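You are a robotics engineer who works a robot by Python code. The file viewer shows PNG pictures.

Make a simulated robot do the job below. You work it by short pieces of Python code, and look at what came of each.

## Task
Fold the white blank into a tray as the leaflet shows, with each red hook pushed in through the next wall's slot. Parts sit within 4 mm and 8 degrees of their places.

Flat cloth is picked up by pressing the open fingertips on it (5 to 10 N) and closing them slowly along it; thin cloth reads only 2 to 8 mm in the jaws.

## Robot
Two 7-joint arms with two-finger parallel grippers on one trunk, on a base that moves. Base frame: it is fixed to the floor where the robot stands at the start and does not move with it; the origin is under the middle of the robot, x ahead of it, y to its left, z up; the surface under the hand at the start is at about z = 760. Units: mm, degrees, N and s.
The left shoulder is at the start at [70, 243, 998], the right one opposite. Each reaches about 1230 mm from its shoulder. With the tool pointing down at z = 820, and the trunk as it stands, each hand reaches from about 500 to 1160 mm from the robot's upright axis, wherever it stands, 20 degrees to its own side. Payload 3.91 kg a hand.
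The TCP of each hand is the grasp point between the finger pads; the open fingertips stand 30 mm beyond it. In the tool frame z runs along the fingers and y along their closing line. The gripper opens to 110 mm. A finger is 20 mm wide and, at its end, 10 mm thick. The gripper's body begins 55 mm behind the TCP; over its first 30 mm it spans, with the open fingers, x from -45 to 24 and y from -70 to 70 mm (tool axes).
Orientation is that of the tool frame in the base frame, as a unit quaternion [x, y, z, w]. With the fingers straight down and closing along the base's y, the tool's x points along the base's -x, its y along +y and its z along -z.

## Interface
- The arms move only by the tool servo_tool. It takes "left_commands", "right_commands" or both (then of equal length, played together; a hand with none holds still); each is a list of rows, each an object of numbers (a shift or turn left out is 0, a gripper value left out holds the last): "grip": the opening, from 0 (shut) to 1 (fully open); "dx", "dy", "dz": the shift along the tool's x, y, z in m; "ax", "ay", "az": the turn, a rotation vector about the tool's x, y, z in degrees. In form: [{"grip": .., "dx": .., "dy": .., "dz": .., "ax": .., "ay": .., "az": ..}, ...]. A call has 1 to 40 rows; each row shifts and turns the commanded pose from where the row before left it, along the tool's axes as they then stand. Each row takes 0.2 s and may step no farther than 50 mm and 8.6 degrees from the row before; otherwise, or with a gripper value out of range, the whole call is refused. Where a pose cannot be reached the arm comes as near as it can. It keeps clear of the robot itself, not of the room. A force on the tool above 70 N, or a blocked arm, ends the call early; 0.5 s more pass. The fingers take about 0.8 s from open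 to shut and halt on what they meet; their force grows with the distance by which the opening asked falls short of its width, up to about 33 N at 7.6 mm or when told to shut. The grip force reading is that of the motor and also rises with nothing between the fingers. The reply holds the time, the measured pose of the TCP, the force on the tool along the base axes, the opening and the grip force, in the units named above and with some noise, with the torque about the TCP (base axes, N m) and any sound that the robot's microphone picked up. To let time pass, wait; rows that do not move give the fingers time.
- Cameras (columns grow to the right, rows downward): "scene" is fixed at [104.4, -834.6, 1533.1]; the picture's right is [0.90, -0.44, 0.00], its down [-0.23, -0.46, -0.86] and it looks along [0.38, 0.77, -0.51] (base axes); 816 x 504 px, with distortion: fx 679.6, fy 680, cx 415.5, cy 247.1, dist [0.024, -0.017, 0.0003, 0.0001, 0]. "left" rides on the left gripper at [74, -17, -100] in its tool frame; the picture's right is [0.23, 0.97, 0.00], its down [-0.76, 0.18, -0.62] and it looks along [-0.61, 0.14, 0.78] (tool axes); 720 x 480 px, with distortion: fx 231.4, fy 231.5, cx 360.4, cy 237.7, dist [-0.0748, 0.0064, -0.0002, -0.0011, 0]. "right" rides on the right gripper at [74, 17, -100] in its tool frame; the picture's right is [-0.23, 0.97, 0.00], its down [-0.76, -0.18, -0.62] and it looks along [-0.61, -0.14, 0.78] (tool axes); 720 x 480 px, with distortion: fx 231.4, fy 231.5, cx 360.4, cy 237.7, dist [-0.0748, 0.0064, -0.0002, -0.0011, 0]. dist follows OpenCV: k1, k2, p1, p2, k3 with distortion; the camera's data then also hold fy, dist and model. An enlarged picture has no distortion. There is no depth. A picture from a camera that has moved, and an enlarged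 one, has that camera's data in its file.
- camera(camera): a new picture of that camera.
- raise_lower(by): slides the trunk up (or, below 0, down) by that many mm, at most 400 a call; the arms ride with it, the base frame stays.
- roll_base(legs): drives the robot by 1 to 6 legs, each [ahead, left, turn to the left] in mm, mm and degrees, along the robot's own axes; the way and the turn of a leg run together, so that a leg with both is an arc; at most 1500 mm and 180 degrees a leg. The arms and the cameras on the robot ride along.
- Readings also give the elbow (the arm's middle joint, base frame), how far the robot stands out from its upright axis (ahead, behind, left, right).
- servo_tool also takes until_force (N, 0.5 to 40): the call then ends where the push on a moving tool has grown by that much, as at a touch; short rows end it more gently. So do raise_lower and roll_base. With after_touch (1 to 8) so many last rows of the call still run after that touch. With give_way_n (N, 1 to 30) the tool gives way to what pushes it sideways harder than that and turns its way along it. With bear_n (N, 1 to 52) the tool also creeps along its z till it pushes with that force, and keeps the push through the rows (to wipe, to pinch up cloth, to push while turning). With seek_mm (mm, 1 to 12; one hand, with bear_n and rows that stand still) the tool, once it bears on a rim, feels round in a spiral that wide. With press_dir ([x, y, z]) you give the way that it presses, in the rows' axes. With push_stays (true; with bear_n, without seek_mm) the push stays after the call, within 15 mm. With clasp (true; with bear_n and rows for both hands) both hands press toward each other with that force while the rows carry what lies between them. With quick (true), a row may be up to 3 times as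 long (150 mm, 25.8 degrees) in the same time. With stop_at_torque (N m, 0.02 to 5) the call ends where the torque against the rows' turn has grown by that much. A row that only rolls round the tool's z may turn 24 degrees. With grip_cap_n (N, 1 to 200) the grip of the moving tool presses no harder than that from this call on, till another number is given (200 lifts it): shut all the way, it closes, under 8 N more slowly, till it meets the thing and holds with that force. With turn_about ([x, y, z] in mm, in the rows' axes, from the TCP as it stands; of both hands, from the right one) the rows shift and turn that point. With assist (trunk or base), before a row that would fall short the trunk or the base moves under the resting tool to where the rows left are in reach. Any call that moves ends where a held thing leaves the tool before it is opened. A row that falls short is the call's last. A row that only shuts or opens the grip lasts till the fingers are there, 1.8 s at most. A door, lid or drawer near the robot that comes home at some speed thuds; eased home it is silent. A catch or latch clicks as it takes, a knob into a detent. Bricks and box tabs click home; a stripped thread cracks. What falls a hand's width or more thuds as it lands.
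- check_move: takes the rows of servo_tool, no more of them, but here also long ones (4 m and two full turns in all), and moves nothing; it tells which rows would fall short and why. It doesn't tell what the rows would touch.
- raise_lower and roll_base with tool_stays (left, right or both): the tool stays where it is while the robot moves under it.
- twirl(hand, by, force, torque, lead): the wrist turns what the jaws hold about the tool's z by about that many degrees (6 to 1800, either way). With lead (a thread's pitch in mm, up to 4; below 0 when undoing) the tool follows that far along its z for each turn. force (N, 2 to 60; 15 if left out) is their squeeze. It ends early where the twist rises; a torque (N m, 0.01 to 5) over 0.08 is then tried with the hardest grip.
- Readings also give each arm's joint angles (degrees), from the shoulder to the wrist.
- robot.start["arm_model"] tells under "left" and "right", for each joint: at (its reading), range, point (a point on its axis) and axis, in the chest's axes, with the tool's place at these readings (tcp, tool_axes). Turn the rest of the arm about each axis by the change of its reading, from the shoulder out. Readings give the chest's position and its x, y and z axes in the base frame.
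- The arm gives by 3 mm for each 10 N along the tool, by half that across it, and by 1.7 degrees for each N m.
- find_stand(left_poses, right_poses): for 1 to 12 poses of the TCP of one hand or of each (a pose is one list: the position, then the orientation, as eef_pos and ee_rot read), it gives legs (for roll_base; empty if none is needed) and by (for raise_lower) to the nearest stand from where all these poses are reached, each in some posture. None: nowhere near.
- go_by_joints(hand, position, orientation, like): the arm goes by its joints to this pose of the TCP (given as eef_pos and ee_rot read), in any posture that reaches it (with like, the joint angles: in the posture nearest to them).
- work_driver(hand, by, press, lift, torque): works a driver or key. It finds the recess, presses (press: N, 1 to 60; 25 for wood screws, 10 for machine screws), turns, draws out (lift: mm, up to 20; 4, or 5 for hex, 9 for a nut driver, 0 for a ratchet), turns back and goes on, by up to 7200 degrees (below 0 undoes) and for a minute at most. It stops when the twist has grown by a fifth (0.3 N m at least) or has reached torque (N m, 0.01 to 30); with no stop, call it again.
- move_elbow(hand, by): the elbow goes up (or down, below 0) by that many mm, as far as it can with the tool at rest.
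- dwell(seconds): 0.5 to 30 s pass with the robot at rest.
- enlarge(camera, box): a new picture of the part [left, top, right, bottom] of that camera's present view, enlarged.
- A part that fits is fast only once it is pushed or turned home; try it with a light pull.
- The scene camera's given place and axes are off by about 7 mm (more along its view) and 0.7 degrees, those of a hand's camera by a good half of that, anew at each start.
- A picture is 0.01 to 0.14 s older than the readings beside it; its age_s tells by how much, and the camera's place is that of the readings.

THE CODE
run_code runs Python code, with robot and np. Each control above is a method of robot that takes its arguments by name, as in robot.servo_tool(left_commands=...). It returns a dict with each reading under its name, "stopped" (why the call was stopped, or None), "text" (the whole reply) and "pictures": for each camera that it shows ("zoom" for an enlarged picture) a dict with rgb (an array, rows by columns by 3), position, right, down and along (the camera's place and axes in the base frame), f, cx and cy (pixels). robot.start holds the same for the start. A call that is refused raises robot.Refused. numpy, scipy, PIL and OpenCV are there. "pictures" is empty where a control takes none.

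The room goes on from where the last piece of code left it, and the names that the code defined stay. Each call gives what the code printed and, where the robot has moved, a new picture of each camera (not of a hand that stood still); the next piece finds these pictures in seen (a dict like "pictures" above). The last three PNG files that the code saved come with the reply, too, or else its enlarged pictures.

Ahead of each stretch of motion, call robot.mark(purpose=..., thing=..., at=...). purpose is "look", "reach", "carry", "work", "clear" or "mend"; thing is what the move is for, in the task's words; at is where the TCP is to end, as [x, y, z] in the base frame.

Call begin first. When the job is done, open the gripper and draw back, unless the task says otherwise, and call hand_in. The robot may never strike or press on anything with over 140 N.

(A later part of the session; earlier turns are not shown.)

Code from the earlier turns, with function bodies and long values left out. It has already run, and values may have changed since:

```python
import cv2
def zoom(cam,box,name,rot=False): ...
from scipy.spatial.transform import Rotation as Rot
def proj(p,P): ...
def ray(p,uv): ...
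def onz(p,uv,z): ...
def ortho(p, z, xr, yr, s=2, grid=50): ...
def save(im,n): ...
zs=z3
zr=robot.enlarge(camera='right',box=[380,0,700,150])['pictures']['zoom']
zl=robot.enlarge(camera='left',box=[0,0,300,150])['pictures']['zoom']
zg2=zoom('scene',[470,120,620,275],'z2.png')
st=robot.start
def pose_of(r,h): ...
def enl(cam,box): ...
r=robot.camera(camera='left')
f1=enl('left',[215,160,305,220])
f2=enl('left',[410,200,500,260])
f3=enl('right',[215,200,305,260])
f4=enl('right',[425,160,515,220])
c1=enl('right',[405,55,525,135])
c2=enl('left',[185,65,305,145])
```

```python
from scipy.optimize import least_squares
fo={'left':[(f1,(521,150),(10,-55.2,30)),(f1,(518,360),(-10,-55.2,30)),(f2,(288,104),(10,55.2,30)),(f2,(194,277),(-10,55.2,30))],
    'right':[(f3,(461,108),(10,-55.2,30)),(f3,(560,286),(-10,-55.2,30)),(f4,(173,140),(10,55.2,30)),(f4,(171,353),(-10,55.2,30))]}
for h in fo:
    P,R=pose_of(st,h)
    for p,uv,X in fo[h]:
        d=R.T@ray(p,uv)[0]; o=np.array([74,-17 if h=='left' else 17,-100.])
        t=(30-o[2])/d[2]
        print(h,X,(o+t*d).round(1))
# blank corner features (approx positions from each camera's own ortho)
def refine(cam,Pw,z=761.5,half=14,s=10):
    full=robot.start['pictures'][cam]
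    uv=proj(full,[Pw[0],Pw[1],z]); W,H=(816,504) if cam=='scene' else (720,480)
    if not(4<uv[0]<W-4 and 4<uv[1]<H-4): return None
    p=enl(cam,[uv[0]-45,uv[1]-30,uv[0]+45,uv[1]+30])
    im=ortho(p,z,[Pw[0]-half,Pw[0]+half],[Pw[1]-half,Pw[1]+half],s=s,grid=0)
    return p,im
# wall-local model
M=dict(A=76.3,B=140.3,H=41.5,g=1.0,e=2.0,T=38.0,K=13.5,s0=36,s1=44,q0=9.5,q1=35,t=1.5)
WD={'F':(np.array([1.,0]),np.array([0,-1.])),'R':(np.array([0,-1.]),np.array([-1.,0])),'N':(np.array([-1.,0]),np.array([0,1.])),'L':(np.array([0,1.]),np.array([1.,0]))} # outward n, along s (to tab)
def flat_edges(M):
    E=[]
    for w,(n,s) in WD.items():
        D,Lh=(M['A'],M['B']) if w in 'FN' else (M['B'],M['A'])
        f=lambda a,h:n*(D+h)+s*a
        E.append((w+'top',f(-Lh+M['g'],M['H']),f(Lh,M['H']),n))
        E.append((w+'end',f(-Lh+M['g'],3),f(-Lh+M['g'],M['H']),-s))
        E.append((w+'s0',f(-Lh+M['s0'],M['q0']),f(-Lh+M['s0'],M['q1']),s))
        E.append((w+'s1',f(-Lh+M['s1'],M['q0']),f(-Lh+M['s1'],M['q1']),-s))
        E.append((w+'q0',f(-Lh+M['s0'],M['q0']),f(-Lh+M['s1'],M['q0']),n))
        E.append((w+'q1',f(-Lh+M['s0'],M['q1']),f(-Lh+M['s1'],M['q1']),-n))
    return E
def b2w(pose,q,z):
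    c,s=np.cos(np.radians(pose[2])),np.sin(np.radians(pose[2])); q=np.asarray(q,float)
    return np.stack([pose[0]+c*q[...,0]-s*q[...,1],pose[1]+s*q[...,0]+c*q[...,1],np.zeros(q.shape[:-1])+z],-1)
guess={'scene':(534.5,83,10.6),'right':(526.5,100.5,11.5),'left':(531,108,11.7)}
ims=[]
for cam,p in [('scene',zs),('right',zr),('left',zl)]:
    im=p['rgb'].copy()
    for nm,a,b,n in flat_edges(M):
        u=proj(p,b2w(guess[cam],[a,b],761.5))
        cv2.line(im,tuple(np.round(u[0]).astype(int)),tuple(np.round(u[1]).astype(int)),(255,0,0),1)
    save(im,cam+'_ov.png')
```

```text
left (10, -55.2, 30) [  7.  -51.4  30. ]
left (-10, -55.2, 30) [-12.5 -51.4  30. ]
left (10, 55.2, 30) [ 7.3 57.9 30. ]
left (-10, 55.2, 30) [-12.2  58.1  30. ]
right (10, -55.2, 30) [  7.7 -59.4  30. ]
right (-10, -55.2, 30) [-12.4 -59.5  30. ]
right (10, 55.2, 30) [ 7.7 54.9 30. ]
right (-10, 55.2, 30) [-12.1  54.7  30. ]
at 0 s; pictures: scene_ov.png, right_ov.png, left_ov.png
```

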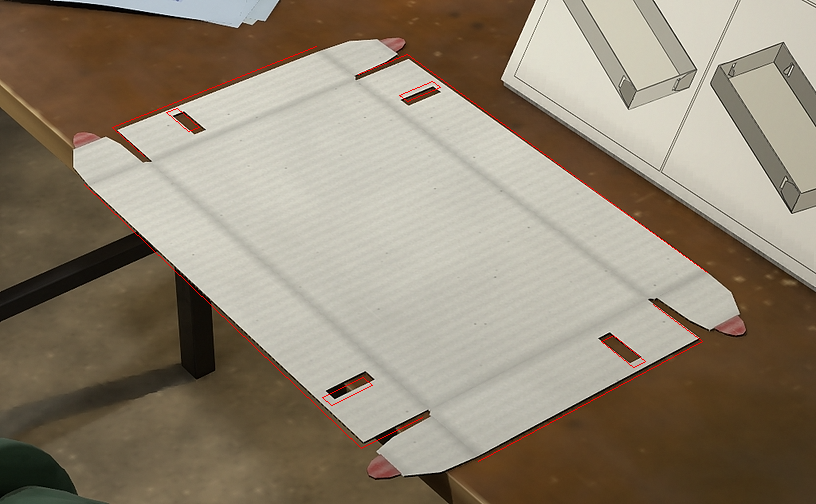

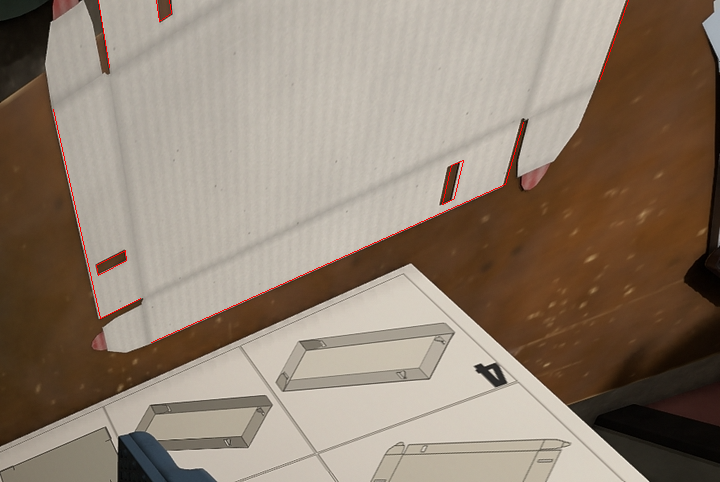

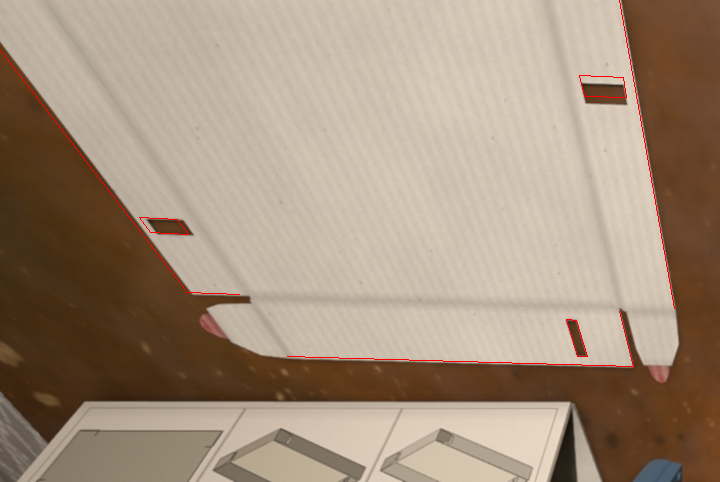

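```python
from scipy.ndimage import map_coordinates, gaussian_filter1d
for i in range(3):
    r=robot.dwell(seconds=0.5)
    print(r['left_eef_pos'],r['left_ee_rot'],r['right_eef_pos'],r['right_ee_rot'],r['left_wrist_force'],r['right_wrist_force'],r['right_moment'],r['robot x, y, heading'])
    print('  ',robot.camera(camera='left')['pictures']['left']['position'],robot.camera(camera='right')['pictures']['right']['position'])
print(r['text'])
def gray(p):
    if 'g' not in p: p['g']=p['rgb'].astype(np.float32)[...,2]*0.6+p['rgb'].astype(np.float32)[...,1]*0.4
    return p['g']
def find_edge(p,Pw,nw,rng,thr=8):
    t=np.linspace(-rng,rng,int(rng*2/0.1)+1)
    uv=proj(p,Pw+t[:,None]*nw); H,W=p['rgb'].shape[:2]
    if uv.min()<3 or uv[:,0].max()>W-4 or uv[:,1].max()>H-4: return None
    v=map_coordinates(gray(p),[uv[:,1],uv[:,0]],order=1)
    d=-gaussian_filter1d(v,2.5,order=1)*10
    i=int(np.argmax(d))
    if d[i]<thr or i in (0,len(t)-1): return None
    return uv[i]
def collect(p,pose,M,rng,z=761.5):
    out=[]
    for k,(nm,a,b,n) in enumerate(flat_edges(M)):
        L=np.linalg.norm(b-a); ns=max(2,min(10,int(L/8)))
        for f in np.linspace(0.3,0.7,ns) if L<30 else np.linspace(0.12,0.88,ns):
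            Pw=b2w(pose,a+f*(b-a),z); nw=b2w(pose,a+f*(b-a)+n,z)-Pw
            uv=find_edge(p,Pw,nw,rng,thr=30)
            if uv is not None: out.append((k,uv))
    return out
MK=['A','B','H','s0','s1','q0','q1']
def resid_flat(p,obs,pose,M,z):
    E=flat_edges(M); X=onz(p,np.array([o[1] for o in obs]),z).reshape(-1,3)
    c,s=np.cos(np.radians(pose[2])),np.sin(np.radians(pose[2]))
    q=(X[:,:2]-np.array(pose[:2]))@np.array([[c,-s],[s,c]])
    return np.array([(q[i]-E[o[0]][1])@E[o[0]][3] for i,o in enumerate(obs)])
fit0={}
for cam,p in [('scene',zs),('right',zr),('left',zl)]:
    pose=np.array(guess[cam]); m=dict(M)
    for rng in (6,4,2.5):
        obs=collect(p,pose,m,rng)
        def F(x):
            mm=dict(m); mm.update(zip(MK,x[3:]))
            return np.r_[resid_flat(p,obs,x[:3],mm,761.5),0.05*(x[3:]-[M[k] for k in MK])]
        s=least_squares(F,np.r_[pose,[m[k] for k in MK]],loss='soft_l1',f_scale=0.5)
        pose=s.x[:3]; m.update(zip(MK,s.x[3:]))
    print(cam,len(obs),s.x.round(2),np.std(s.fun).round(2)); fit0[cam]=(pose,m)
```

```text
[572.9, 427.2, 1040.4] [0.0, 1.0, -0.001, -0.001] [612.8, -187.7, 1097.6] [0.0, 1.0, -0.001, 0.0] [-0.3, 0.1, -0.3] [0.4, 0.1, 0.0] [0.01, -0.01, 0.0] [-0.5, 1.4, 0.1]
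   [ 501.   409.9 1141.8] [ 540.2 -171.8 1198.8]
[573.0, 426.8, 1040.1] [0.0, 1.0, -0.001, -0.001] [613.2, -187.6, 1097.4] [0.0, 1.0, -0.001, 0.0] [0.3, 0.0, 0.0] [0.7, 0.9, 0.7] [0.01, 0.0, 0.0] [-0.5, 1.4, 0.1]
   [ 501.2  409.6 1141.5] [ 540.5 -171.7 1198.7]
[573.1, 426.9, 1040.0] [0.0, 1.0, -0.001, -0.001] [613.2, -187.6, 1097.4] [0.0, 1.0, -0.001, 0.0] [0.5, 0.5, -0.2] [0.9, 0.4, -0.1] [-0.02, -0.01, -0.01] [-0.5, 1.4, 0.1]
   [ 501.2  409.7 1141.5] [ 540.5 -171.7 1198.7]
t: 1.5
left_eef_pos: [573.1, 426.9, 1040.0]
left_ee_rot: [0.0, 1.0, -0.001, -0.001]
left_wrist_force: [0.5, 0.5, -0.2]
left_mean force: [-0.08, 0.28, -0.05]
left_moment: [-0.04, -0.03, 0.02]
left_opening: 109.6
left_gripper_force: 0.1
left_joint angles: [88.7, 73.2, -59.0, 121.0, 105.8, -115.2, 51.2]
left_elbow: [258.0, 749.1, 1012.6]
right_eef_pos: [613.2, -187.6, 1097.4]
right_ee_rot: [0.0, 1.0, -0.001, 0.0]
right_wrist_force: [0.9, 0.4, -0.1]
right_mean force: [-0.01, -0.22, -0.23]
right_moment: [-0.02, -0.01, -0.01]
right_opening: 110.1
right_gripper_force: 0.0
right_joint angles: [97.8, 46.7, -64.0, 116.5, -69.9, 115.2, -104.4]
right_elbow: [458.3, -610.8, 1069.9]
trunk travel left (down, up): [-443.0, 497.0]
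robot x, y, heading: [-0.5, 1.4, 0.1]
stands out: [669.0, 270.0, 844.0, 703.0]
chest position: [7.4, 2.4, 997.0]
chest axes: [[1.0, 0.0, -0.0079], [0.0, 1.0, -0.0015], [0.0079, 0.0015, 1.0]]
scene 96 [535.36  82.3   11.28  73.9  135.58  42.14  35.91  44.17  10.2   35.48] 0.35
right 56 [526.85  99.39  11.56  76.09 139.68  42.3   36.63  45.06   9.25  35.12] 0.17
left 66 [532.32 109.95  11.85  75.34 138.71  41.89  36.67  44.71   9.28  34.39] 0.14
at 2 s; pictures: scene
```

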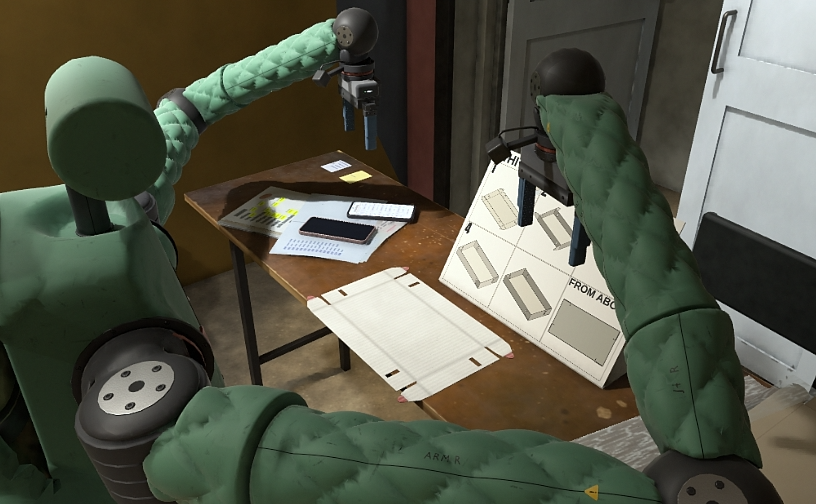

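```python
CORR={'scene':np.zeros(6),'left':np.zeros(6),'right':np.zeros(6)}
def cor(p,c=None):
    if c is None: c=CORR[p['cam']]
    R=np.stack([p['right'],p['down'],p['along']],1)
    U,_,V=np.linalg.svd(R); R=U@V
    R2=R@Rot.from_rotvec(np.radians(c[:3])).as_matrix()
    q=dict(p); q['position']=p['position']+R@c[3:]; q['right'],q['down'],q['along']=R2.T
    return q
zs['cam']='scene'; zr['cam']='right'; zl['cam']='left'
for k in st['pictures']: st['pictures'][k]['cam']=k
flatobs=[]
for cam,p in [('scene',zs),('right',zr),('left',zl)]:
    flatobs.append((p,collect(p,fit0[cam][0],fit0[cam][1],1.5)))
def finger_res(C):
    out=[]
    for h in fo:
        P,R=pose_of(st,h)
        for p,uv,X in fo[h]:
            q=cor(p,C[h]); d=ray(q,uv)[0]; X=np.array(X,float); X[1]=np.sign(X[1])*(st[h+'_opening']/2+0.5)
            v=P+R@X-q['position']; e=v-d*(v@d); out+=list(e/0.35)
    return np.array(out)
def BA(zprior=(761.5,4),verbose=True):
    def unpack(x):
        C={'scene':x[0:6],'left':x[6:12],'right':x[12:18]}; mm=dict(M); mm.update(zip(MK,x[22:29]))
        return C,x[18:21],x[21],mm
    def F(x):
        C,pose,z,mm=unpack(x); out=[finger_res(C)]
        for p,obs in flatobs: out.append(resid_flat(cor(p,C[p['cam']]),obs,pose,mm,z)/0.6)
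        out+=[C['scene']/[.45,.45,.45,5,5,10],C['left']/[.3,.3,.3,2.5,2.5,4],C['right']/[.3,.3,.3,2.5,2.5,4],[(z-zprior[0])/zprior[1]]]
        return np.concatenate(out)
    x0=np.r_[CORR['scene'],CORR['left'],CORR['right'],530,104,11.7,761.5,[M[k] for k in MK]]
    s=least_squares(F,x0,loss='soft_l1',f_scale=2)
    sd=np.sqrt(np.diag(np.linalg.inv(s.jac.T@s.jac)))
    C,pose,z,mm=unpack(s.x)
    if verbose:
        for k in C: print(k,C[k].round(2))
        print(pose.round(2),z.round(2),{k:round(mm[k],2) for k in MK},'sd',sd[18:].round(2),'cost',s.cost)
        print('finger',(finger_res(C)*0.35).round(1))
    return C,pose,z,mm
C,bp,ztop,mm=BA()
CORR.update(C); M.update(mm)
def tri(obs):
    A=np.zeros((3,3));b=np.zeros(3)
    for p,uv in obs:
        q=cor(p); d=ray(q,uv)[0]; Pm=np.eye(3)-np.outer(d,d); A+=Pm; b+=Pm@q['position']
    return np.linalg.solve(A,b)
S0,L0,R0=[st['pictures'][k] for k in('scene','left','right')]
print('leaflet foot L',onz(cor(zr),(411,264),760),onz(cor(zl),(571,402),760))
print('leaflet foot R',onz(cor(R0),(369,186),760),onz(cor(L0),(19,159),760))
print('leaflet mid node',tri([(zg2|{'cam':'scene'},(313,411)),(R0,(548,186))]))
print('table edge',onz(cor(S0),[(184,193),(250,252),(421,402),(440,418)],760),onz(cor(R0),[(281,61),(380,2),(70,236)],760))
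save(ortho(cor(R0),760,[350,1000],[-600,400],s=1,grid=100),'o1.png')
save(ortho(cor(L0),760,[300,950],[-200,800],s=1,grid=100),'o2.png')
```

```text
scene [ 0.57 -0.76 -0.37 -2.46  4.91 -6.42]
left [ 0.23 -0.18  0.16 -1.47 -3.86 -3.97]
right [ 0.06  0.32  0.1   1.82 -4.4   2.26]
[524.89 103.89  11.61] 759.25 {'A': np.float64(75.93), 'B': np.float64(140.02), 'H': np.float64(42.22), 's0': np.float64(36.76), 's1': np.float64(45.1), 'q0': np.float64(9.21), 'q1': np.float64(34.87)} sd [0.82 0.3  0.11 1.57 0.28 0.21 0.21 0.16 0.17 0.28 0.29] cost 14.09301893234341
finger [-0.1 -0.  -0.1  0.1  0.1  0.1 -0.2  0.  -0.1  0.1 -0.1  0.  -0.2 -0.
 -0.1  0.2  0.1  0.1 -0.2 -0.  -0.1  0.2 -0.1  0.1]
leaflet foot L [654.47463468 214.07831059 760.        ] [653.71185104 209.44580179 760.        ]
leaflet foot R [ 748.06184134 -198.81624189  760.        ] [ 750.33863886 -209.50123069  760.        ]
leaflet mid node [742.15382985  72.96651519 891.4474143 ]
table edge [[ 245.76721438  870.50019909  760.        ]
 [ 327.65874545  496.05187961  760.        ]
 [ 462.48477029  -97.88900191  760.        ]
 [ 473.7740246  -143.09262359  760.        ]] [[  508.3723187   -286.53915824   760.        ]
 [  474.51401043  -124.71084911   760.        ]
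 [  690.39526315 -1008.29283757   760.        ]]
at 2 s; pictures: o1.png, o2.png
```

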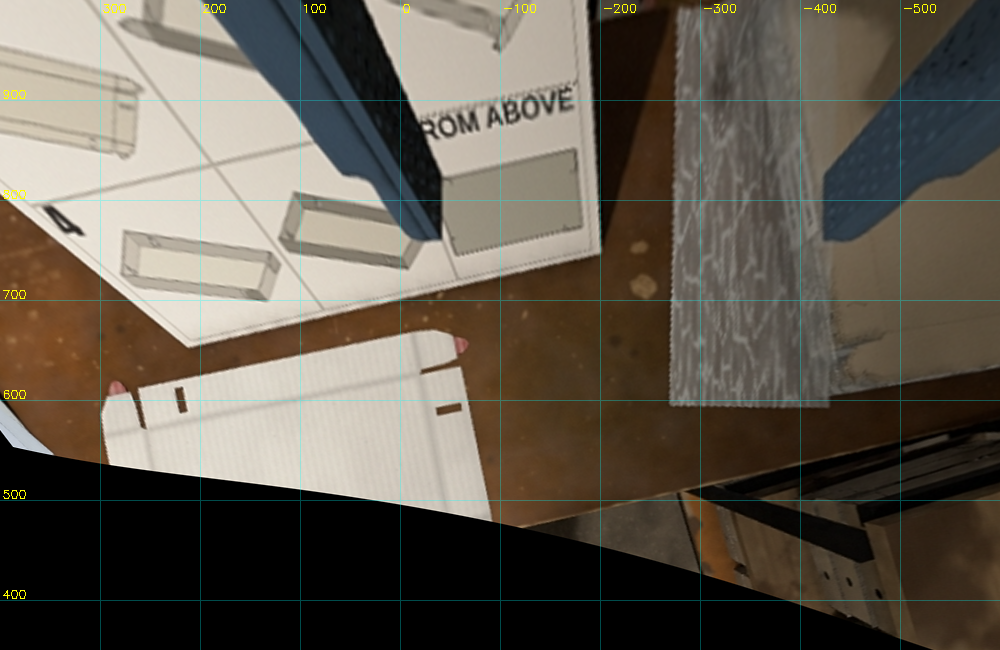

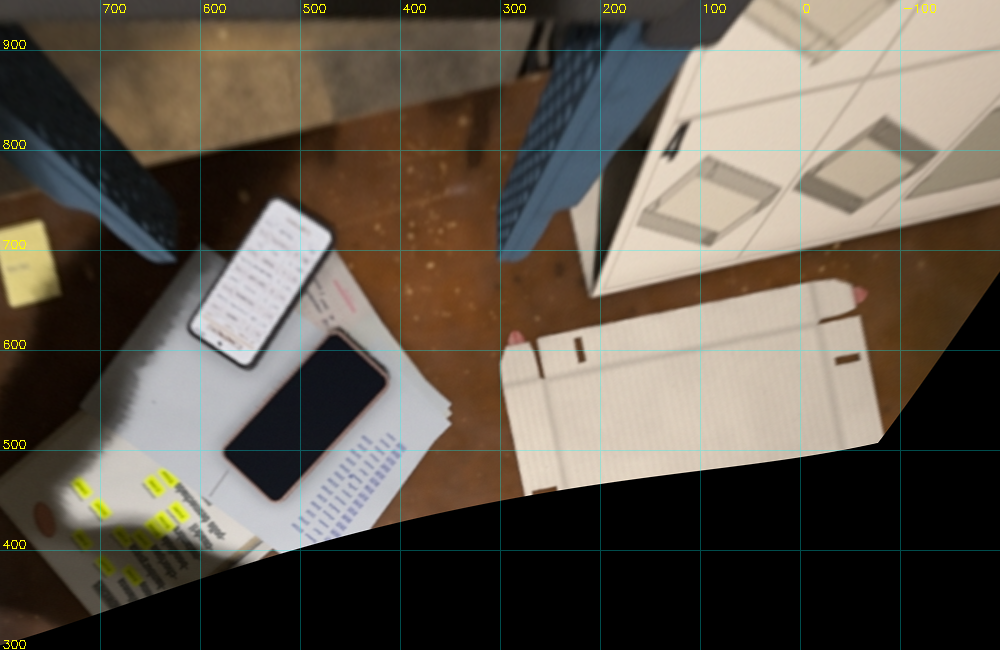

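```python
AM=robot.start['arm_model']
def fk(h,q,chest=None):
    m=AM[h]; R=np.eye(3); t=np.zeros(3); pts=[]
    for i in range(7):
        p=np.array(m['point'][i]); a=np.array(m['axis'][i]); a=a/np.linalg.norm(a)
        pts.append(R@p+t)
        Ri=Rot.from_rotvec(a*np.radians(q[i]-m['at'][i])).as_matrix()
        t=t+R@(p-Ri@p); R=R@Ri
    P=R@np.array(m['tcp'])+t; Rt=R@np.array(m['tool_axes']).T
    cp,cR=chest
    return cp+cR@P,cR@Rt,np.array([cp+cR@p for p in pts])
ch0=(np.array(st['chest position']),np.array(st['chest axes']).T)
R0d=np.diag([-1.,1,-1])
def Rz(d): return Rot.from_euler('z',d,degrees=True).as_matrix()
def Rdown(psi): return Rz(psi)@R0d
def ik(h,P,R,q0,chest,w=0.02):
    rg=np.array(AM[h]['range'])
    def F(q):
        p,r,_=fk(h,q,chest)
        return np.r_[p-P,300*Rot.from_matrix(r@R.T).as_rotvec(),w*(q-q0)*[1,1,1,1,1,1,0.05]]
    s=least_squares(F,np.clip(q0,rg[:,0]+.5,rg[:,1]-.5),bounds=(rg[:,0],rg[:,1]))
    return s.x,np.linalg.norm(s.fun[:6])
def W(a,b,z): return b2w(bp,[a,b],z)
yaw=bp[2]
LP=[(W(-63,80,780),yaw-90),(W(0,127,790),yaw),(W(63,80,790),yaw-90),(W(-76,195,800),yaw-90),(W(128,140,800),yaw),(W(0,70,860),yaw)]
RP=[(W(0,-70,790),yaw),(W(0,-127,790),yaw),(W(-128,-140,800),yaw),(W(-128,-140,860),yaw-90),(W(76,-195,800),yaw-90)]
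def q7(P,psi): return list(P)+list(Rot.from_matrix(Rdown(psi)).as_quat())
print(robot.find_stand(left_poses=[q7(*x) for x in LP],right_poses=[q7(*x) for x in RP])['text'])
for back,up in [(0,0),(0,150),(150,0),(150,100),(250,0)]:
    ch=(ch0[0]+[-back,0,up],ch0[1]); print('back',back,'up',up)
    for h,PP in (('left',LP),('right',RP)):
        for P,psi in PP:
            q0=np.array(AM[h]['at']); q0[6]+=psi*(1 if h=='left' else -1)
            q,e=ik(h,P,Rdown(psi),q0,ch); print('  ',h,P.round(),round(psi),q.round(),round(e,1),fk(h,q,ch)[2][3].round())
```

```text
legs: [[-75.0, 0.0, 0.0]]
by: 0.0
back 0 up 0
   left [447. 170. 780.] -78 [  66.   53.  -69.  144.   84. -102.    9.] 7.0 [398. 655. 868.]
   left [499. 228. 790.] 12 [ 71.  61. -71. 140.  85. -98.  88.] 0.0 [348. 701. 913.]
   left [570. 195. 790.] -78 [ 72.  54. -72. 131.  84. -99.  -4.] 0.0 [403. 660. 903.]
   left [411. 280. 800.] -78 [  55.   68.  -53.  144.   90. -103.   -6.] 42.5 [268. 735. 885.]
   left [622. 267. 800.] 12 [ 73.  59. -71. 124.  85. -98.  75.] 0.0 [365. 691. 919.]
   left [511. 172. 860.] 12 [  77.   52.  -68.  137.   93. -103.   95.] 0.0 [421. 651. 933.]
   right [539.  35. 790.] 12 [ 79.  28. -81. 125. -96.  99. -95.] 0.0 [ 558. -460.  908.]
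   right [550. -21. 790.] 12 [  78.   34.  -80.  127.  -96.   99. -100.] 0.0 [ 529. -515.  908.]
   right [428. -59. 800.] 12 [ 77.  38. -79. 143. -93. 100. -88.] 0.0 [ 508. -545.  904.]
   right [428. -59. 860.] -78 [ 82.  37. -74. 143. -85. 102.   3.] 0.0 [ 519. -539.  943.]
   right [639. -72. 800.] -78 [ 79.  39. -78. 119. -95.  98. -23.] 0.0 [ 508. -550.  922.]
back 0 up 150
   left [447. 170. 780.] -78 [ 58.  55. -83. 140.  64. -92.   6.] 0.0 [363. 663. 971.]
   left [499. 228. 790.] 12 [ 60.  61. -80. 136.  68. -89.  85.] 0.0 [ 328.  698. 1004.]
   left [570. 195. 790.] -78 [ 62.  54. -79. 127.  70. -90.  -7.] 0.0 [381. 658. 990.]
   left [411. 280. 800.] -78 [ 47.  71. -70. 144.  67. -89.  -7.] 13.8 [ 233.  742. 1012.]
   left [622. 267. 800.] 12 [ 63.  59. -77. 121.  73. -88.  73.] 0.0 [ 351.  687. 1014.]
   left [511. 172. 860.] 12 [ 66.  54. -77. 136.  75. -96.  92.] 0.0 [ 392.  657. 1011.]
   right [539.  35. 790.] 12 [  70.   28.  -89.  122. -110.   92.  -98.] 0.0 [ 532. -465.  976.]
   right [550. -21. 790.] 12 [  69.   35.  -88.  124. -110.   91. -103.] 0.0 [ 504. -519.  981.]
   right [428. -59. 800.] 12 [  66.   40.  -90.  139. -113.   94.  -93.] 0.0 [ 473. -557.  970.]
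   right [428. -59. 860.] -78 [  70.   39.  -86.  142. -106.   97.   -1.] 0.0 [ 488. -554. 1001.]
   right [639. -72. 800.] -78 [  70.   39.  -85.  116. -107.   90.  -25.] 0.0 [ 490. -550. 1001.]
back 150 up 0
   left [447. 170. 780.] -78 [ 72.  50. -73. 127.  83. -99.  -4.] 0.0 [280. 635. 895.]
   left [499. 228. 790.] 12 [ 73.  54. -72. 121.  84. -99.  76.] 0.0 [255. 660. 908.]
   left [570. 195. 790.] -78 [ 75.  47. -73. 111.  83. -99. -17.] 0.0 [305. 613. 906.]
   left [411. 280. 800.] -78 [ 72.  64. -70. 132.  86. -98. -13.] 0.0 [175. 716. 927.]
   left [622. 267. 800.] 12 [ 76.  50. -72. 103.  83. -99.  64.] 0.0 [288. 633. 918.]
   left [511. 172. 860.] 12 [  79.   47.  -70.  118.   89. -104.   81.] 0.0 [309. 615. 934.]
   right [539.  35. 790.] 12 [  81.   26.  -81.  107.  -97.   97. -112.] 0.0 [ 416. -446.  923.]
   right [550. -21. 790.] 12 [  80.   31.  -80.  108.  -96.   97. -116.] 0.0 [ 394. -492.  922.]
   right [428. -59. 800.] 12 [  79.   38.  -78.  126.  -95.   99. -105.] 0.0 [ 358. -549.  917.]
   right [428. -59. 860.] -78 [ 82.  38. -75. 126. -89. 102. -15.] 0.0 [ 366. -545.  948.]
   right [639. -72. 800.] -78 [ 82.  33. -80.  98. -96.  97. -37.] 0.0 [ 390. -503.  935.]
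back 150 up 100
   left [447. 170. 780.] -78 [ 66.  50. -78. 125.  74. -93.  -6.] 0.0 [264. 635. 951.]
   left [499. 228. 790.] 12 [ 67.  54. -76. 119.  76. -92.  75.] 0.0 [243. 658. 969.]
   left [570. 195. 790.] -78 [ 69.  47. -76. 109.  76. -93. -18.] 0.0 [294. 612. 964.]
   left [411. 280. 800.] -78 [ 65.  64. -75. 130.  77. -91. -14.] 0.0 [165. 715. 993.]
   left [622. 267. 800.] 12 [ 70.  49. -75. 102.  77. -92.  62.] 0.0 [279. 631. 978.]
   left [511. 172. 860.] 12 [ 72.  48. -74. 118.  81. -98.  80.] 0.0 [294. 620. 989.]
   right [539.  35. 790.] 12 [  75.   26.  -85.  106. -103.   92. -113.] 0.0 [ 405. -447.  971.]
   right [550. -21. 790.] 12 [  74.   31.  -84.  107. -103.   92. -117.] 0.0 [ 384. -492.  973.]
   right [428. -59. 800.] 12 [  72.   39.  -84.  125. -104.   94. -107.] 0.0 [ 344. -552.  967.]
   right [428. -59. 860.] -78 [ 76.  39. -81. 126. -98.  97. -16.] 0.0 [ 353. -551.  996.]
   right [639. -72. 800.] -78 [  76.   33.  -83.   97. -102.   91.  -38.] 0.0 [ 382. -502.  988.]
back 250 up 0
   left [447. 170. 780.] -78 [ 74.  46. -74. 114.  82. -99. -13.] 0.0 [211. 605. 899.]
   left [499. 228. 790.] 12 [ 75.  48. -73. 107.  82. -99.  68.] 0.0 [198. 622. 910.]
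   left [570. 195. 790.] -78 [ 77.  41. -74.  96.  81. -98. -25.] 0.0 [245. 569. 913.]
   left [411. 280. 800.] -78 [ 73.  58. -71. 119.  85. -98. -19.] 0.0 [125. 684. 920.]
   left [622. 267. 800.] 12 [ 79.  42. -74.  88.  81. -98.  55.] 0.0 [238. 581. 925.]
   left [511. 172. 860.] 12 [  81.   42.  -72.  104.   86. -103.   72.] 0.0 [241. 579. 940.]
   right [539.  35. 790.] 12 [  82.   23.  -82.   93.  -97.   96. -122.] 0.0 [ 329. -417.  934.]
   right [550. -21. 790.] 12 [  82.   27.  -81.   94.  -97.   96. -126.] 0.0 [ 312. -458.  933.]
   right [428. -59. 800.] 12 [  80.   36.  -79.  113.  -95.   98. -116.] 0.0 [ 272. -530.  925.]
   right [428. -59. 860.] -78 [ 84.  36. -76. 113. -91. 101. -25.] 0.0 [ 278. -527.  955.]
   right [639. -72. 800.] -78 [ 84.  27. -81.  82. -97.  95. -48.] 0.0 [ 316. -453.  948.]
at 2 s; pictures: scene
```

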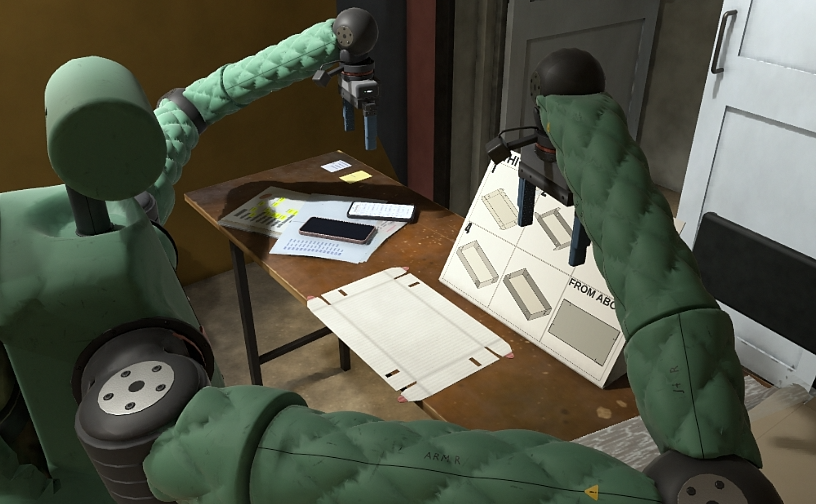

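```python
print('floor/wall',onz(cor(S0),[(185,285),(232,271)],0))
for z in (400,550,700,800): print(z,onz(cor(R0),[(172,75),(95,0),(55,207)],z).round())
za=zoom('scene',[150,200,400,400],'z1.png')
zb=zoom('right',[0,0,400,330],'z2.png',True)
```

```text
floor/wall [[ 250.70650014 1663.95639364    0.        ]
 [ 446.76774196 1688.32062155    0.        ]]
400 [[  423.  -716.   400.]
 [  202.  -815.   400.]
 [  668. -1609.   400.]]
550 [[  445.  -612.   550.]
 [  266.  -693.   550.]
 [  643. -1337.   550.]]
700 [[  467.  -509.   700.]
 [  329.  -571.   700.]
 [  619. -1065.   700.]]
800 [[ 481. -441.  800.]
 [ 371. -490.  800.]
 [ 603. -884.  800.]]
z1.png (504, 816, 3) {'position': array([ 104.4, -834.6, 1533.1]), 'right': array([ 0.8959, -0.4443,  0.    ]), 'down': array([-0.2274, -0.4585, -0.8591]), 'along': array([ 0.3817,  0.7696, -0.5118]), 'f': 1714.6, 'cx': 761.3, 'cy': 118.6, 'age_s': 0.072}
z2.png (482, 720, 3) {'position': array([ 540.5, -171.7, 1198.7]), 'right': array([ 0.229 ,  0.9734, -0.0039]), 'down': array([ 0.7623, -0.1769,  0.6226]), 'along': array([ 0.6053, -0.1456, -0.7826]), 'f': 268.2, 'cx': 546.5, 'cy': 349.5, 'age_s': 0.082}
at 2 s; pictures: z1.png, z2.png
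```

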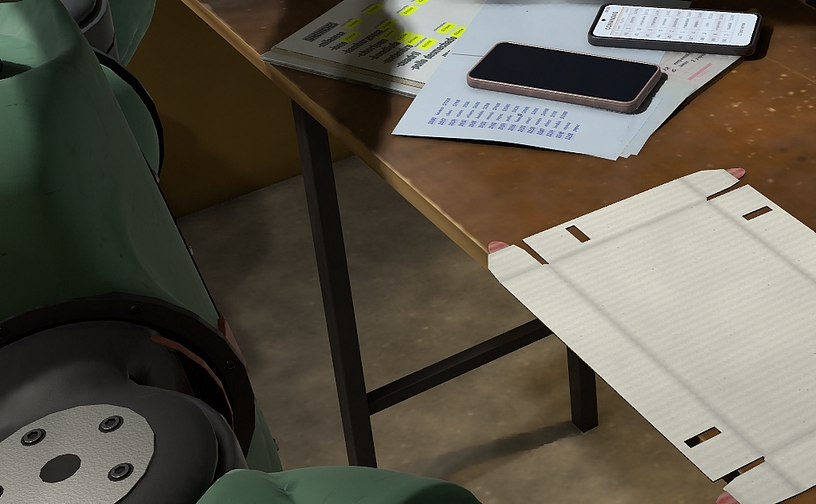

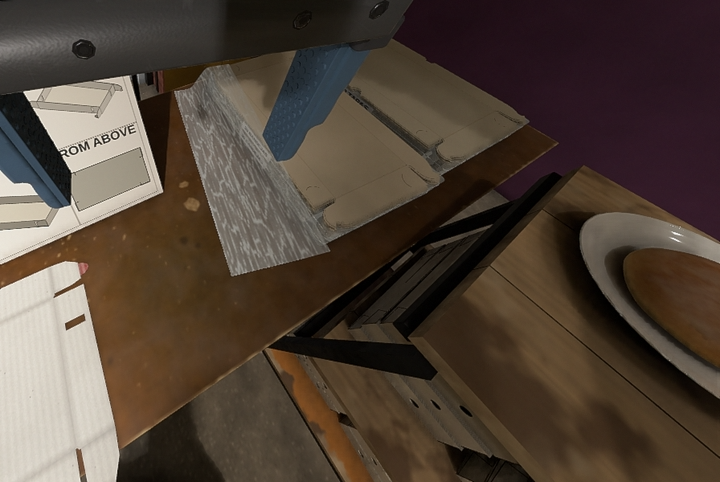

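```python
R0b=dict(robot.camera(camera='right')['pictures']['right'],cam='right')
robot.mark(purpose='reach',thing='white blank',at=[520,-70,1098])
r=robot.roll_base(legs=[[-120,0,11.6]])
print(r['text'])
last=r
```

```text
t: 3.4
left_eef_pos: [355.6, 522.1, 1041.1]
left_ee_rot: [-0.103, 0.995, -0.001, -0.002]
left_wrist_force: [0.7, 0.2, 1.2]
left_moment: [0.0, 0.02, -0.03]
left_opening: 109.6
left_gripper_force: 0.1
left_joint angles: [88.7, 73.2, -59.0, 120.9, 105.7, -115.2, 51.2]
left_elbow: [-22.3, 774.3, 1011.7]
right_eef_pos: [518.8, -72.0, 1097.1]
right_ee_rot: [-0.101, 0.995, -0.001, 0.0]
right_wrist_force: [0.4, 0.2, -0.7]
right_moment: [-0.01, 0.02, -0.05]
right_opening: 110.1
right_gripper_force: 0.1
right_joint angles: [97.8, 46.7, -64.0, 116.5, -69.9, 115.2, -104.5]
right_elbow: [454.0, -519.0, 1067.9]
trunk travel left (down, up): [-443.0, 497.0]
robot x, y, heading: [-120.8, -14.7, 12.0]
stands out: [670.0, 270.0, 844.0, 704.0]
chest position: [-112.3, -9.3, 997.5]
chest axes: [[0.979, 0.2037, -0.0081], [-0.2037, 0.979, -0.0013], [0.0077, 0.003, 1.0]]
at 3 s; pictures: scene, right, left
```

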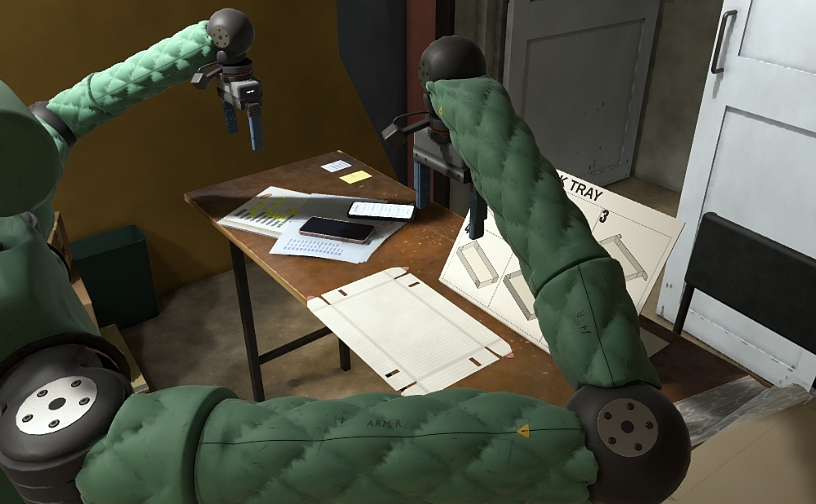

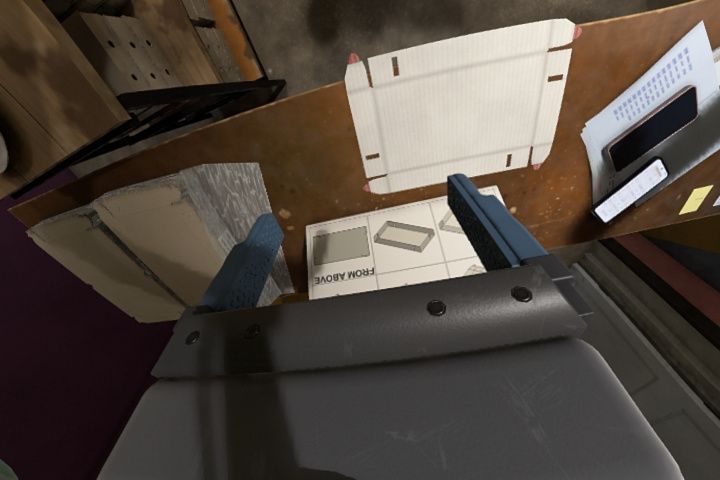

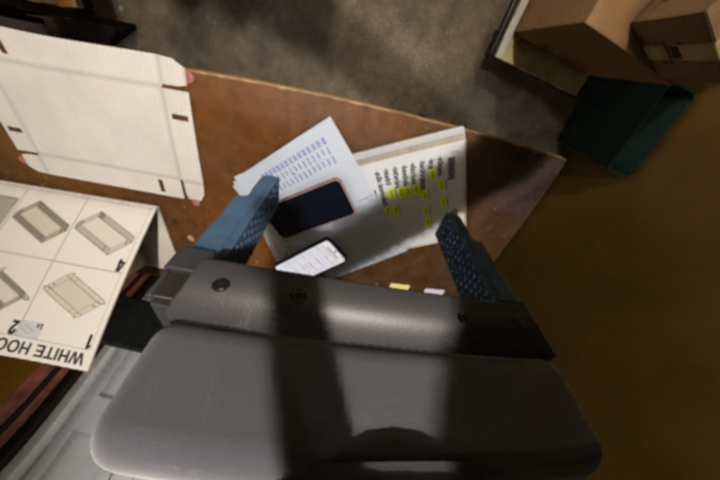

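```python
def cam(c): return dict(robot.camera(camera=c)['pictures'][c],cam=c)
R1=cam('right'); L1=cam('left'); S1=cam('scene')
print('crate corner',tri([(R0b,(172,75)),(R1,(131,117))]))
print('stack top corner',tri([(R0b,(232,146)),(R1,(180,176))]))
print('leaflet top right',tri([(S1,(686,220)),(R0b,(403,310))]), 'top left',tri([(L1,(89,371)),(R0b,(722,250))]))
for c,box in (('right',[335,10,600,200]),('left',[0,20,230,215])):
    p=enl(c,box); q=cor(p)
    obs=collect(q,bp,M,4,z=ztop); e=resid_flat(q,obs,bp,M,ztop); print(c,len(obs),np.abs(e).mean(),np.abs(e).max())
    s=least_squares(lambda x:resid_flat(q,obs,x[:3],M,x[3]),np.r_[bp,ztop],loss='soft_l1',f_scale=.3); print(s.x.round(2),s.fun.std())
    flatobs.append((p,collect(q,s.x[:3],M,1.5,z=s.x[3])))
C,bp,ztop,mm=BA(); CORR.update(C); M.update(mm)
z=zoom('scene',[560,190,680,300],'z1.png')
```

```text
crate corner [ 487.24089623 -418.31727303  829.51799244]
stack top corner [ 601.33239692 -409.86174214  795.21071839]
leaflet top right [ 866.26432994 -175.42943087 1011.41620781] top left [ 798.70337072  242.85548336 1020.9675496 ]
right 94 0.3085106382979222 0.9000000000001336
[525.13 104.3   11.63 758.25] 0.1923848863561471
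left 83 2.3746987951807794 3.5999999999999233
[521.31 103.    11.59 760.27] 0.21022786033661517
scene [  0.46  -0.7   -0.51  -1.94   4.94 -10.59]
left [-0.01  0.3   0.01 -2.82 -4.56 -4.24]
right [-0.18  0.11 -0.02  2.41 -5.01  2.76]
[526.96 103.34  11.74] 755.23 {'A': np.float64(76.49), 'B': np.float64(140.26), 'H': np.float64(42.36), 's0': np.float64(36.99), 's1': np.float64(45.27), 'q0': np.float64(9.26), 'q1': np.float64(34.94)} sd [0.39 0.2  0.06 0.55 0.16 0.15 0.15 0.13 0.13 0.21 0.21] cost 141.62432885259878
finger [-0.2  0.1 -0.2  0.   0.1 -0.   0.1 -0.1  0.   0.3 -0.3  0.1 -0.4 -0.1
 -0.2  0.   0.1 -0.  -0.3  0.2 -0.1  0.2  0.2  0.2]
z1.png (504, 816, 3) {'position': array([ 104.4, -834.6, 1533.1]), 'right': array([ 0.8959, -0.4443,  0.    ]), 'down': array([-0.2274, -0.4585, -0.8591]), 'along': array([ 0.3817,  0.7696, -0.5118]), 'f': 3118.9, 'cx': -528.2, 'cy': 261.4, 'age_s': 0.085}
at 3 s; pictures: z1.png
```

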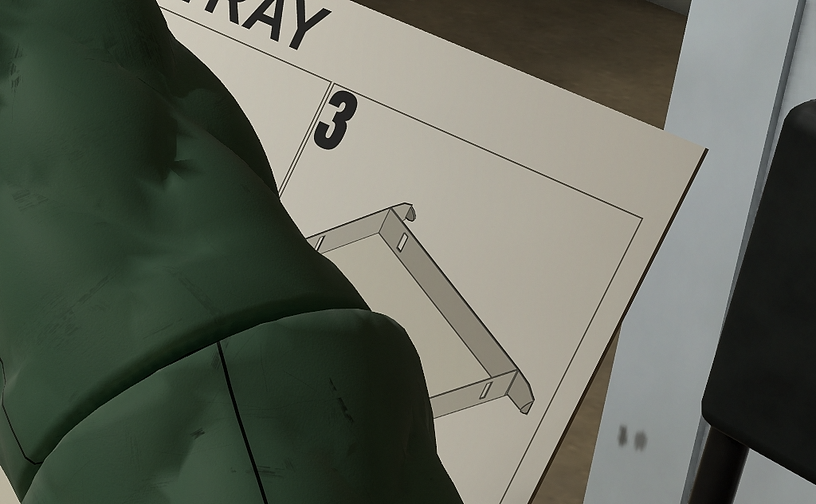

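```python
from scipy.spatial.transform import Slerp
bp=np.array([524.8,103.8,11.62]); ztop=759.5; M.update(A=76.0,B=140.0,H=42.2); yaw=bp[2]
LOG=[]
def cur(h): return pose_of(last,h)
def show(r,hs=('left','right')):
    print('t',r['t'],'stopped:',r['stopped'])
    for h in hs:
        print(' ',h,r[h+'_eef_pos'],r[h+'_ee_rot'],'F',r.get(h+'_mean force',r[h+'_wrist_force']),'M',r[h+'_moment'],'op',r[h+'_opening'],r[h+'_gripper_force'],'elb',r[h+'_elbow'])
    for l in r['text'].split('\n'):
        if not l.startswith(('t:','left_','right_','trunk travel','robot x','stands out','chest')): print('  >>',l)
def rows_from(P,R,poses):
    rows=[]
    for p in poses:
        d=R.T@(np.asarray(p[0])-P)/1000; a=np.degrees(Rot.from_matrix(R.T@p[1]).as_rotvec())
        row=dict(dx=float(d[0]),dy=float(d[1]),dz=float(d[2]),ax=float(a[0]),ay=float(a[1]),az=float(a[2]))
        if len(p)>2 and p[2] is not None: row['grip']=float(np.clip(p[2]/110,0,1))
        rows.append(row); P,R=np.asarray(p[0],float),p[1]
    return rows
def path(P,R,wps,n=None,v=40,w=7.5,grip=None,smooth=True):
    Ps=[P]+[np.asarray(x[0],float) for x in wps]; Rs=[R]+[x[1] for x in wps]
    T=[0]
    for i in range(1,len(Ps)):
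        T.append(T[-1]+max(1e-3,np.linalg.norm(Ps[i]-Ps[i-1])/v,np.degrees(Rot.from_matrix(Rs[i-1].T@Rs[i]).magnitude())/w))
    if n is None: n=int(np.ceil(T[-1]))+1
    wt=np.ones(n)
    if smooth and n>2: wt[0]=wt[-1]=0.5
    ts=np.minimum(np.cumsum(wt)/wt.sum()*T[-1],T[-1]); sl=Slerp(T,Rot.from_matrix(np.array(Rs))); Ps=np.array(Ps)
    return [(np.array([np.interp(t,T,Ps[:,k]) for k in range(3)]),sl(t).as_matrix(),grip) for t in ts]
def servo(quiet=False,**kw):
    global last
    r=robot.servo_tool(**kw); last=r; LOG.append(r['text'])
    if not quiet: show(r,[h for h in('left','right') if h+'_commands' in kw])
    return r
def go(h,wps,grip=None,n=None,v=40,w=7.5,still=0,quiet=False,**kw):
    P,R=cur(h); rows=rows_from(P,R,path(P,R,wps,n,v,w,grip))+[{'dx':0.0}]*still
    return servo(quiet=quiet,**{h+'_commands':rows},**kw)
def go2(wl,wr,gl=None,gr=None,check=False,v=40,**kw):
    n=max(len(path(*cur('left'),wl,v=v)),len(path(*cur('right'),wr,v=v)))
    a=rows_from(*cur('left'),path(*cur('left'),wl,n,v=v,grip=gl)); b=rows_from(*cur('right'),path(*cur('right'),wr,n,v=v,grip=gr))
    if check: print(robot.check_move(left_commands=a,right_commands=b)['text']); return
    return servo(left_commands=a,right_commands=b,**kw)
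def dirw(q): return Rz(bp[2])@np.array([q[0],q[1],0.])
Z=np.array([0,0,1.])
def lean(n,deg): return Rot.from_rotvec(np.cross(Z,n)*np.radians(deg)).as_matrix()
def lipTCP(X,R,n,op):
    sg=np.sign(R[:,1]@n); return np.asarray(X)-R@np.array([0,sg*op/2,30])
nN=dirw(WD['N'][0]); RN=lean(nN,8)@Rdown(yaw-90)
wl=[(lipTCP(W(-124,95,ztop+70),RN,nN,110),RN)]; wr=[(W(0,-70,900),Rdown(yaw))]
go2(wl,wr,check=True)
robot.mark(purpose='reach',thing='white blank',at=list(W(0,-55,790)))
r=go2(wl,wr,gr=100)
print(r['left_joint angles'],r['right_joint angles'],r['chest position'])
```

```text
every row is in reach
t 7.2 stopped: None
  left [429.8, 180.9, 869.0] [0.631, 0.772, 0.055, 0.044] F [0.2, 0.9, -0.3] M [0.0, -0.01, 0.0] op 109.6 0.0 elb [256.5, 644.8, 975.8]
  right [539.5, 35.6, 901.5] [-0.101, 0.995, -0.001, -0.001] F [0.2, 0.3, -0.3] M [-0.02, 0.03, -0.01] op 99.8 0.1 elb [485.1, -465.5, 1061.1]
  >> left joints allow a turn about the tool's z of: [170.0, -170.0]
  >> right joints allow a turn about the tool's z of: [280.0, -70.0]
[85.5, 40.7, -76.9, 130.5, 85.4, -99.8, -2.1] [98.1, 40.5, -88.0, 117.7, -81.5, 93.6, -102.4] [-111.3, -11.5, 999.2]
at 7 s; pictures: scene, right, left
```

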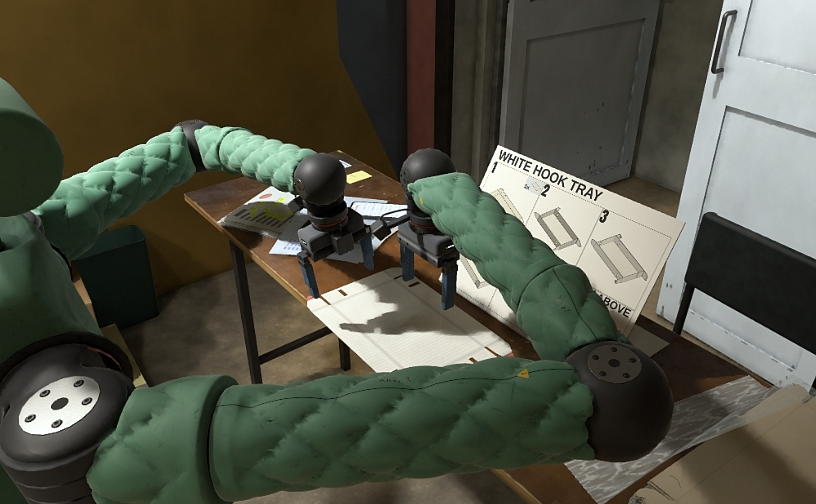

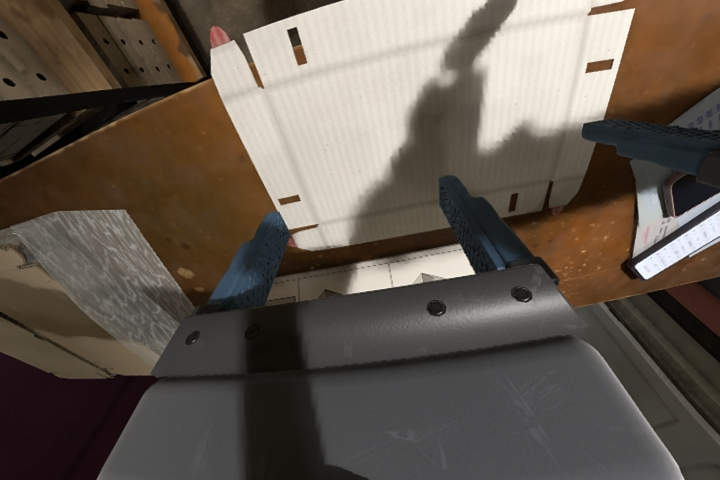

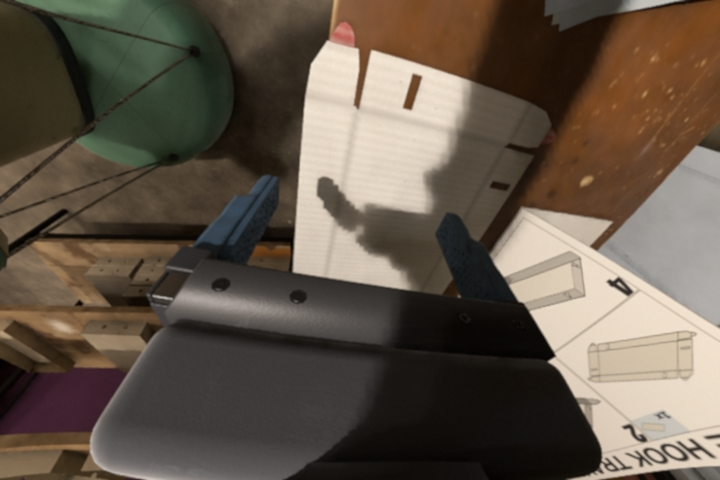

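```python
def fit_flat(p,rng=3,free_z=True):
    q=cor(p); x=np.r_[bp,ztop]
    for g in (rng,1.5):
        obs=collect(q,x[:3],M,g,z=x[3])
        s=least_squares(lambda x:np.r_[resid_flat(q,obs,x[:3],M,x[3]),(x[3]-ztop)*(0.01 if free_z else 10)],x,loss='soft_l1',f_scale=.3); x=s.x
    print(p['cam'],len(obs),x.round(2),s.fun.std().round(2))
    return [o for o,e in zip(obs,s.fun) if abs(e)<0.8]
for c,box in (('right',[200,0,650,260]),('left',[285,15,570,280])):
    p=enl(c,box); flatobs.append((p,fit_flat(p,4)))
for h in ['left','right']:
    P,R=cur(h); p=last['pictures'][h]; print(h,R.T@(p['position']-P),R.T@p['along'])
robot.mark(purpose='reach',thing='white blank',at=list(W(0,-65,790)))
r=go('right',[(W(0,-65,ztop+30+8),Rdown(yaw))])
r=go('right',[(W(0,-65,ztop+30-6),Rdown(yaw))],n=8,until_force=4,still=0)
```

```text
right 86 [525.04 103.    11.75 758.32] 0.3
left 42 [525.49 104.86  12.01 760.32] 0.17
Traceback (most recent call last):
  File "code16", line 12, in <module>
    P,R=cur(h); p=last['pictures'][h]; print(h,R.T@(p['position']-P),R.T@p['along'])
                  ~~~~~~~~~~~~~~~~^^^
KeyError: 'left'
at 7 s; pictures: 052_zoom.png, 053_zoom.png
```

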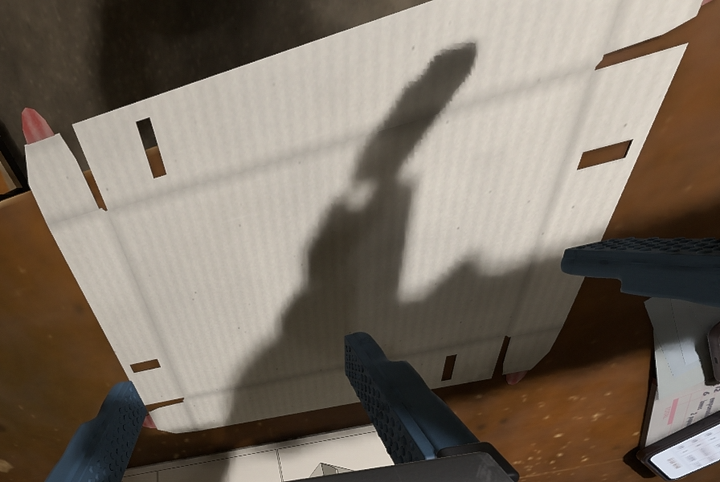

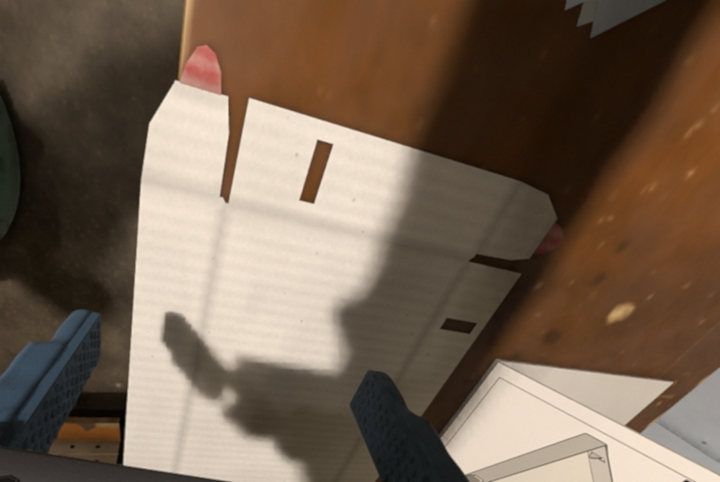

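```python
for h in ['left','right']:
    P,R=cur(h); p=cam(h); print(h,R.T@(p['position']-P),R.T@p['along'])
bp=np.array([525.2,103.8,11.8]); yaw=bp[2]
robot.mark(purpose='reach',thing='white blank',at=list(W(0,-65,790)))
r=go('right',[(W(0,-65,ztop+30+8),Rdown(yaw))])
r=go('right',[(W(0,-65,ztop+30-6),Rdown(yaw))],n=8,until_force=4,still=0)
```

```text
left [  73.05054459  -15.44661728 -100.1582745 ] [-0.60700423  0.13880755  0.78248796]
right [  74.48970475   15.97336127 -100.66571222] [-0.60513546 -0.14187472  0.78333059]
t 8.5 stopped: None
  right [536.4, 37.2, 796.1] [-0.102, 0.995, 0.002, -0.001] F [0.1, -0.7, 0.0] M [-0.01, -0.01, -0.02] op 99.8 0.1 elb [488.8, -464.8, 1008.7]
  >> right joints allow a turn about the tool's z of: [270.0, -60.0]
t 10.2 stopped: stopped in row 6 (right hand): the force on the tool changed by as much as was asked; the commanded pose now lies on the row's line, as far along as the tool got
  right [538.0, 40.3, 791.6] [-0.102, 0.995, 0.0, 0.0] F [-0.7, -0.7, 1.1] M [-0.11, 0.03, -0.01] op 99.8 0.4 elb [489.5, -459.7, 1009.6]
  >> right joints allow a turn about the tool's z of: [270.0, -70.0]
  >> stopped in row 6 (right hand): the force on the tool changed by as much as was asked; the commanded pose now lies on the row's line, as far along as the tool got
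at 10 s; pictures: scene, right
```

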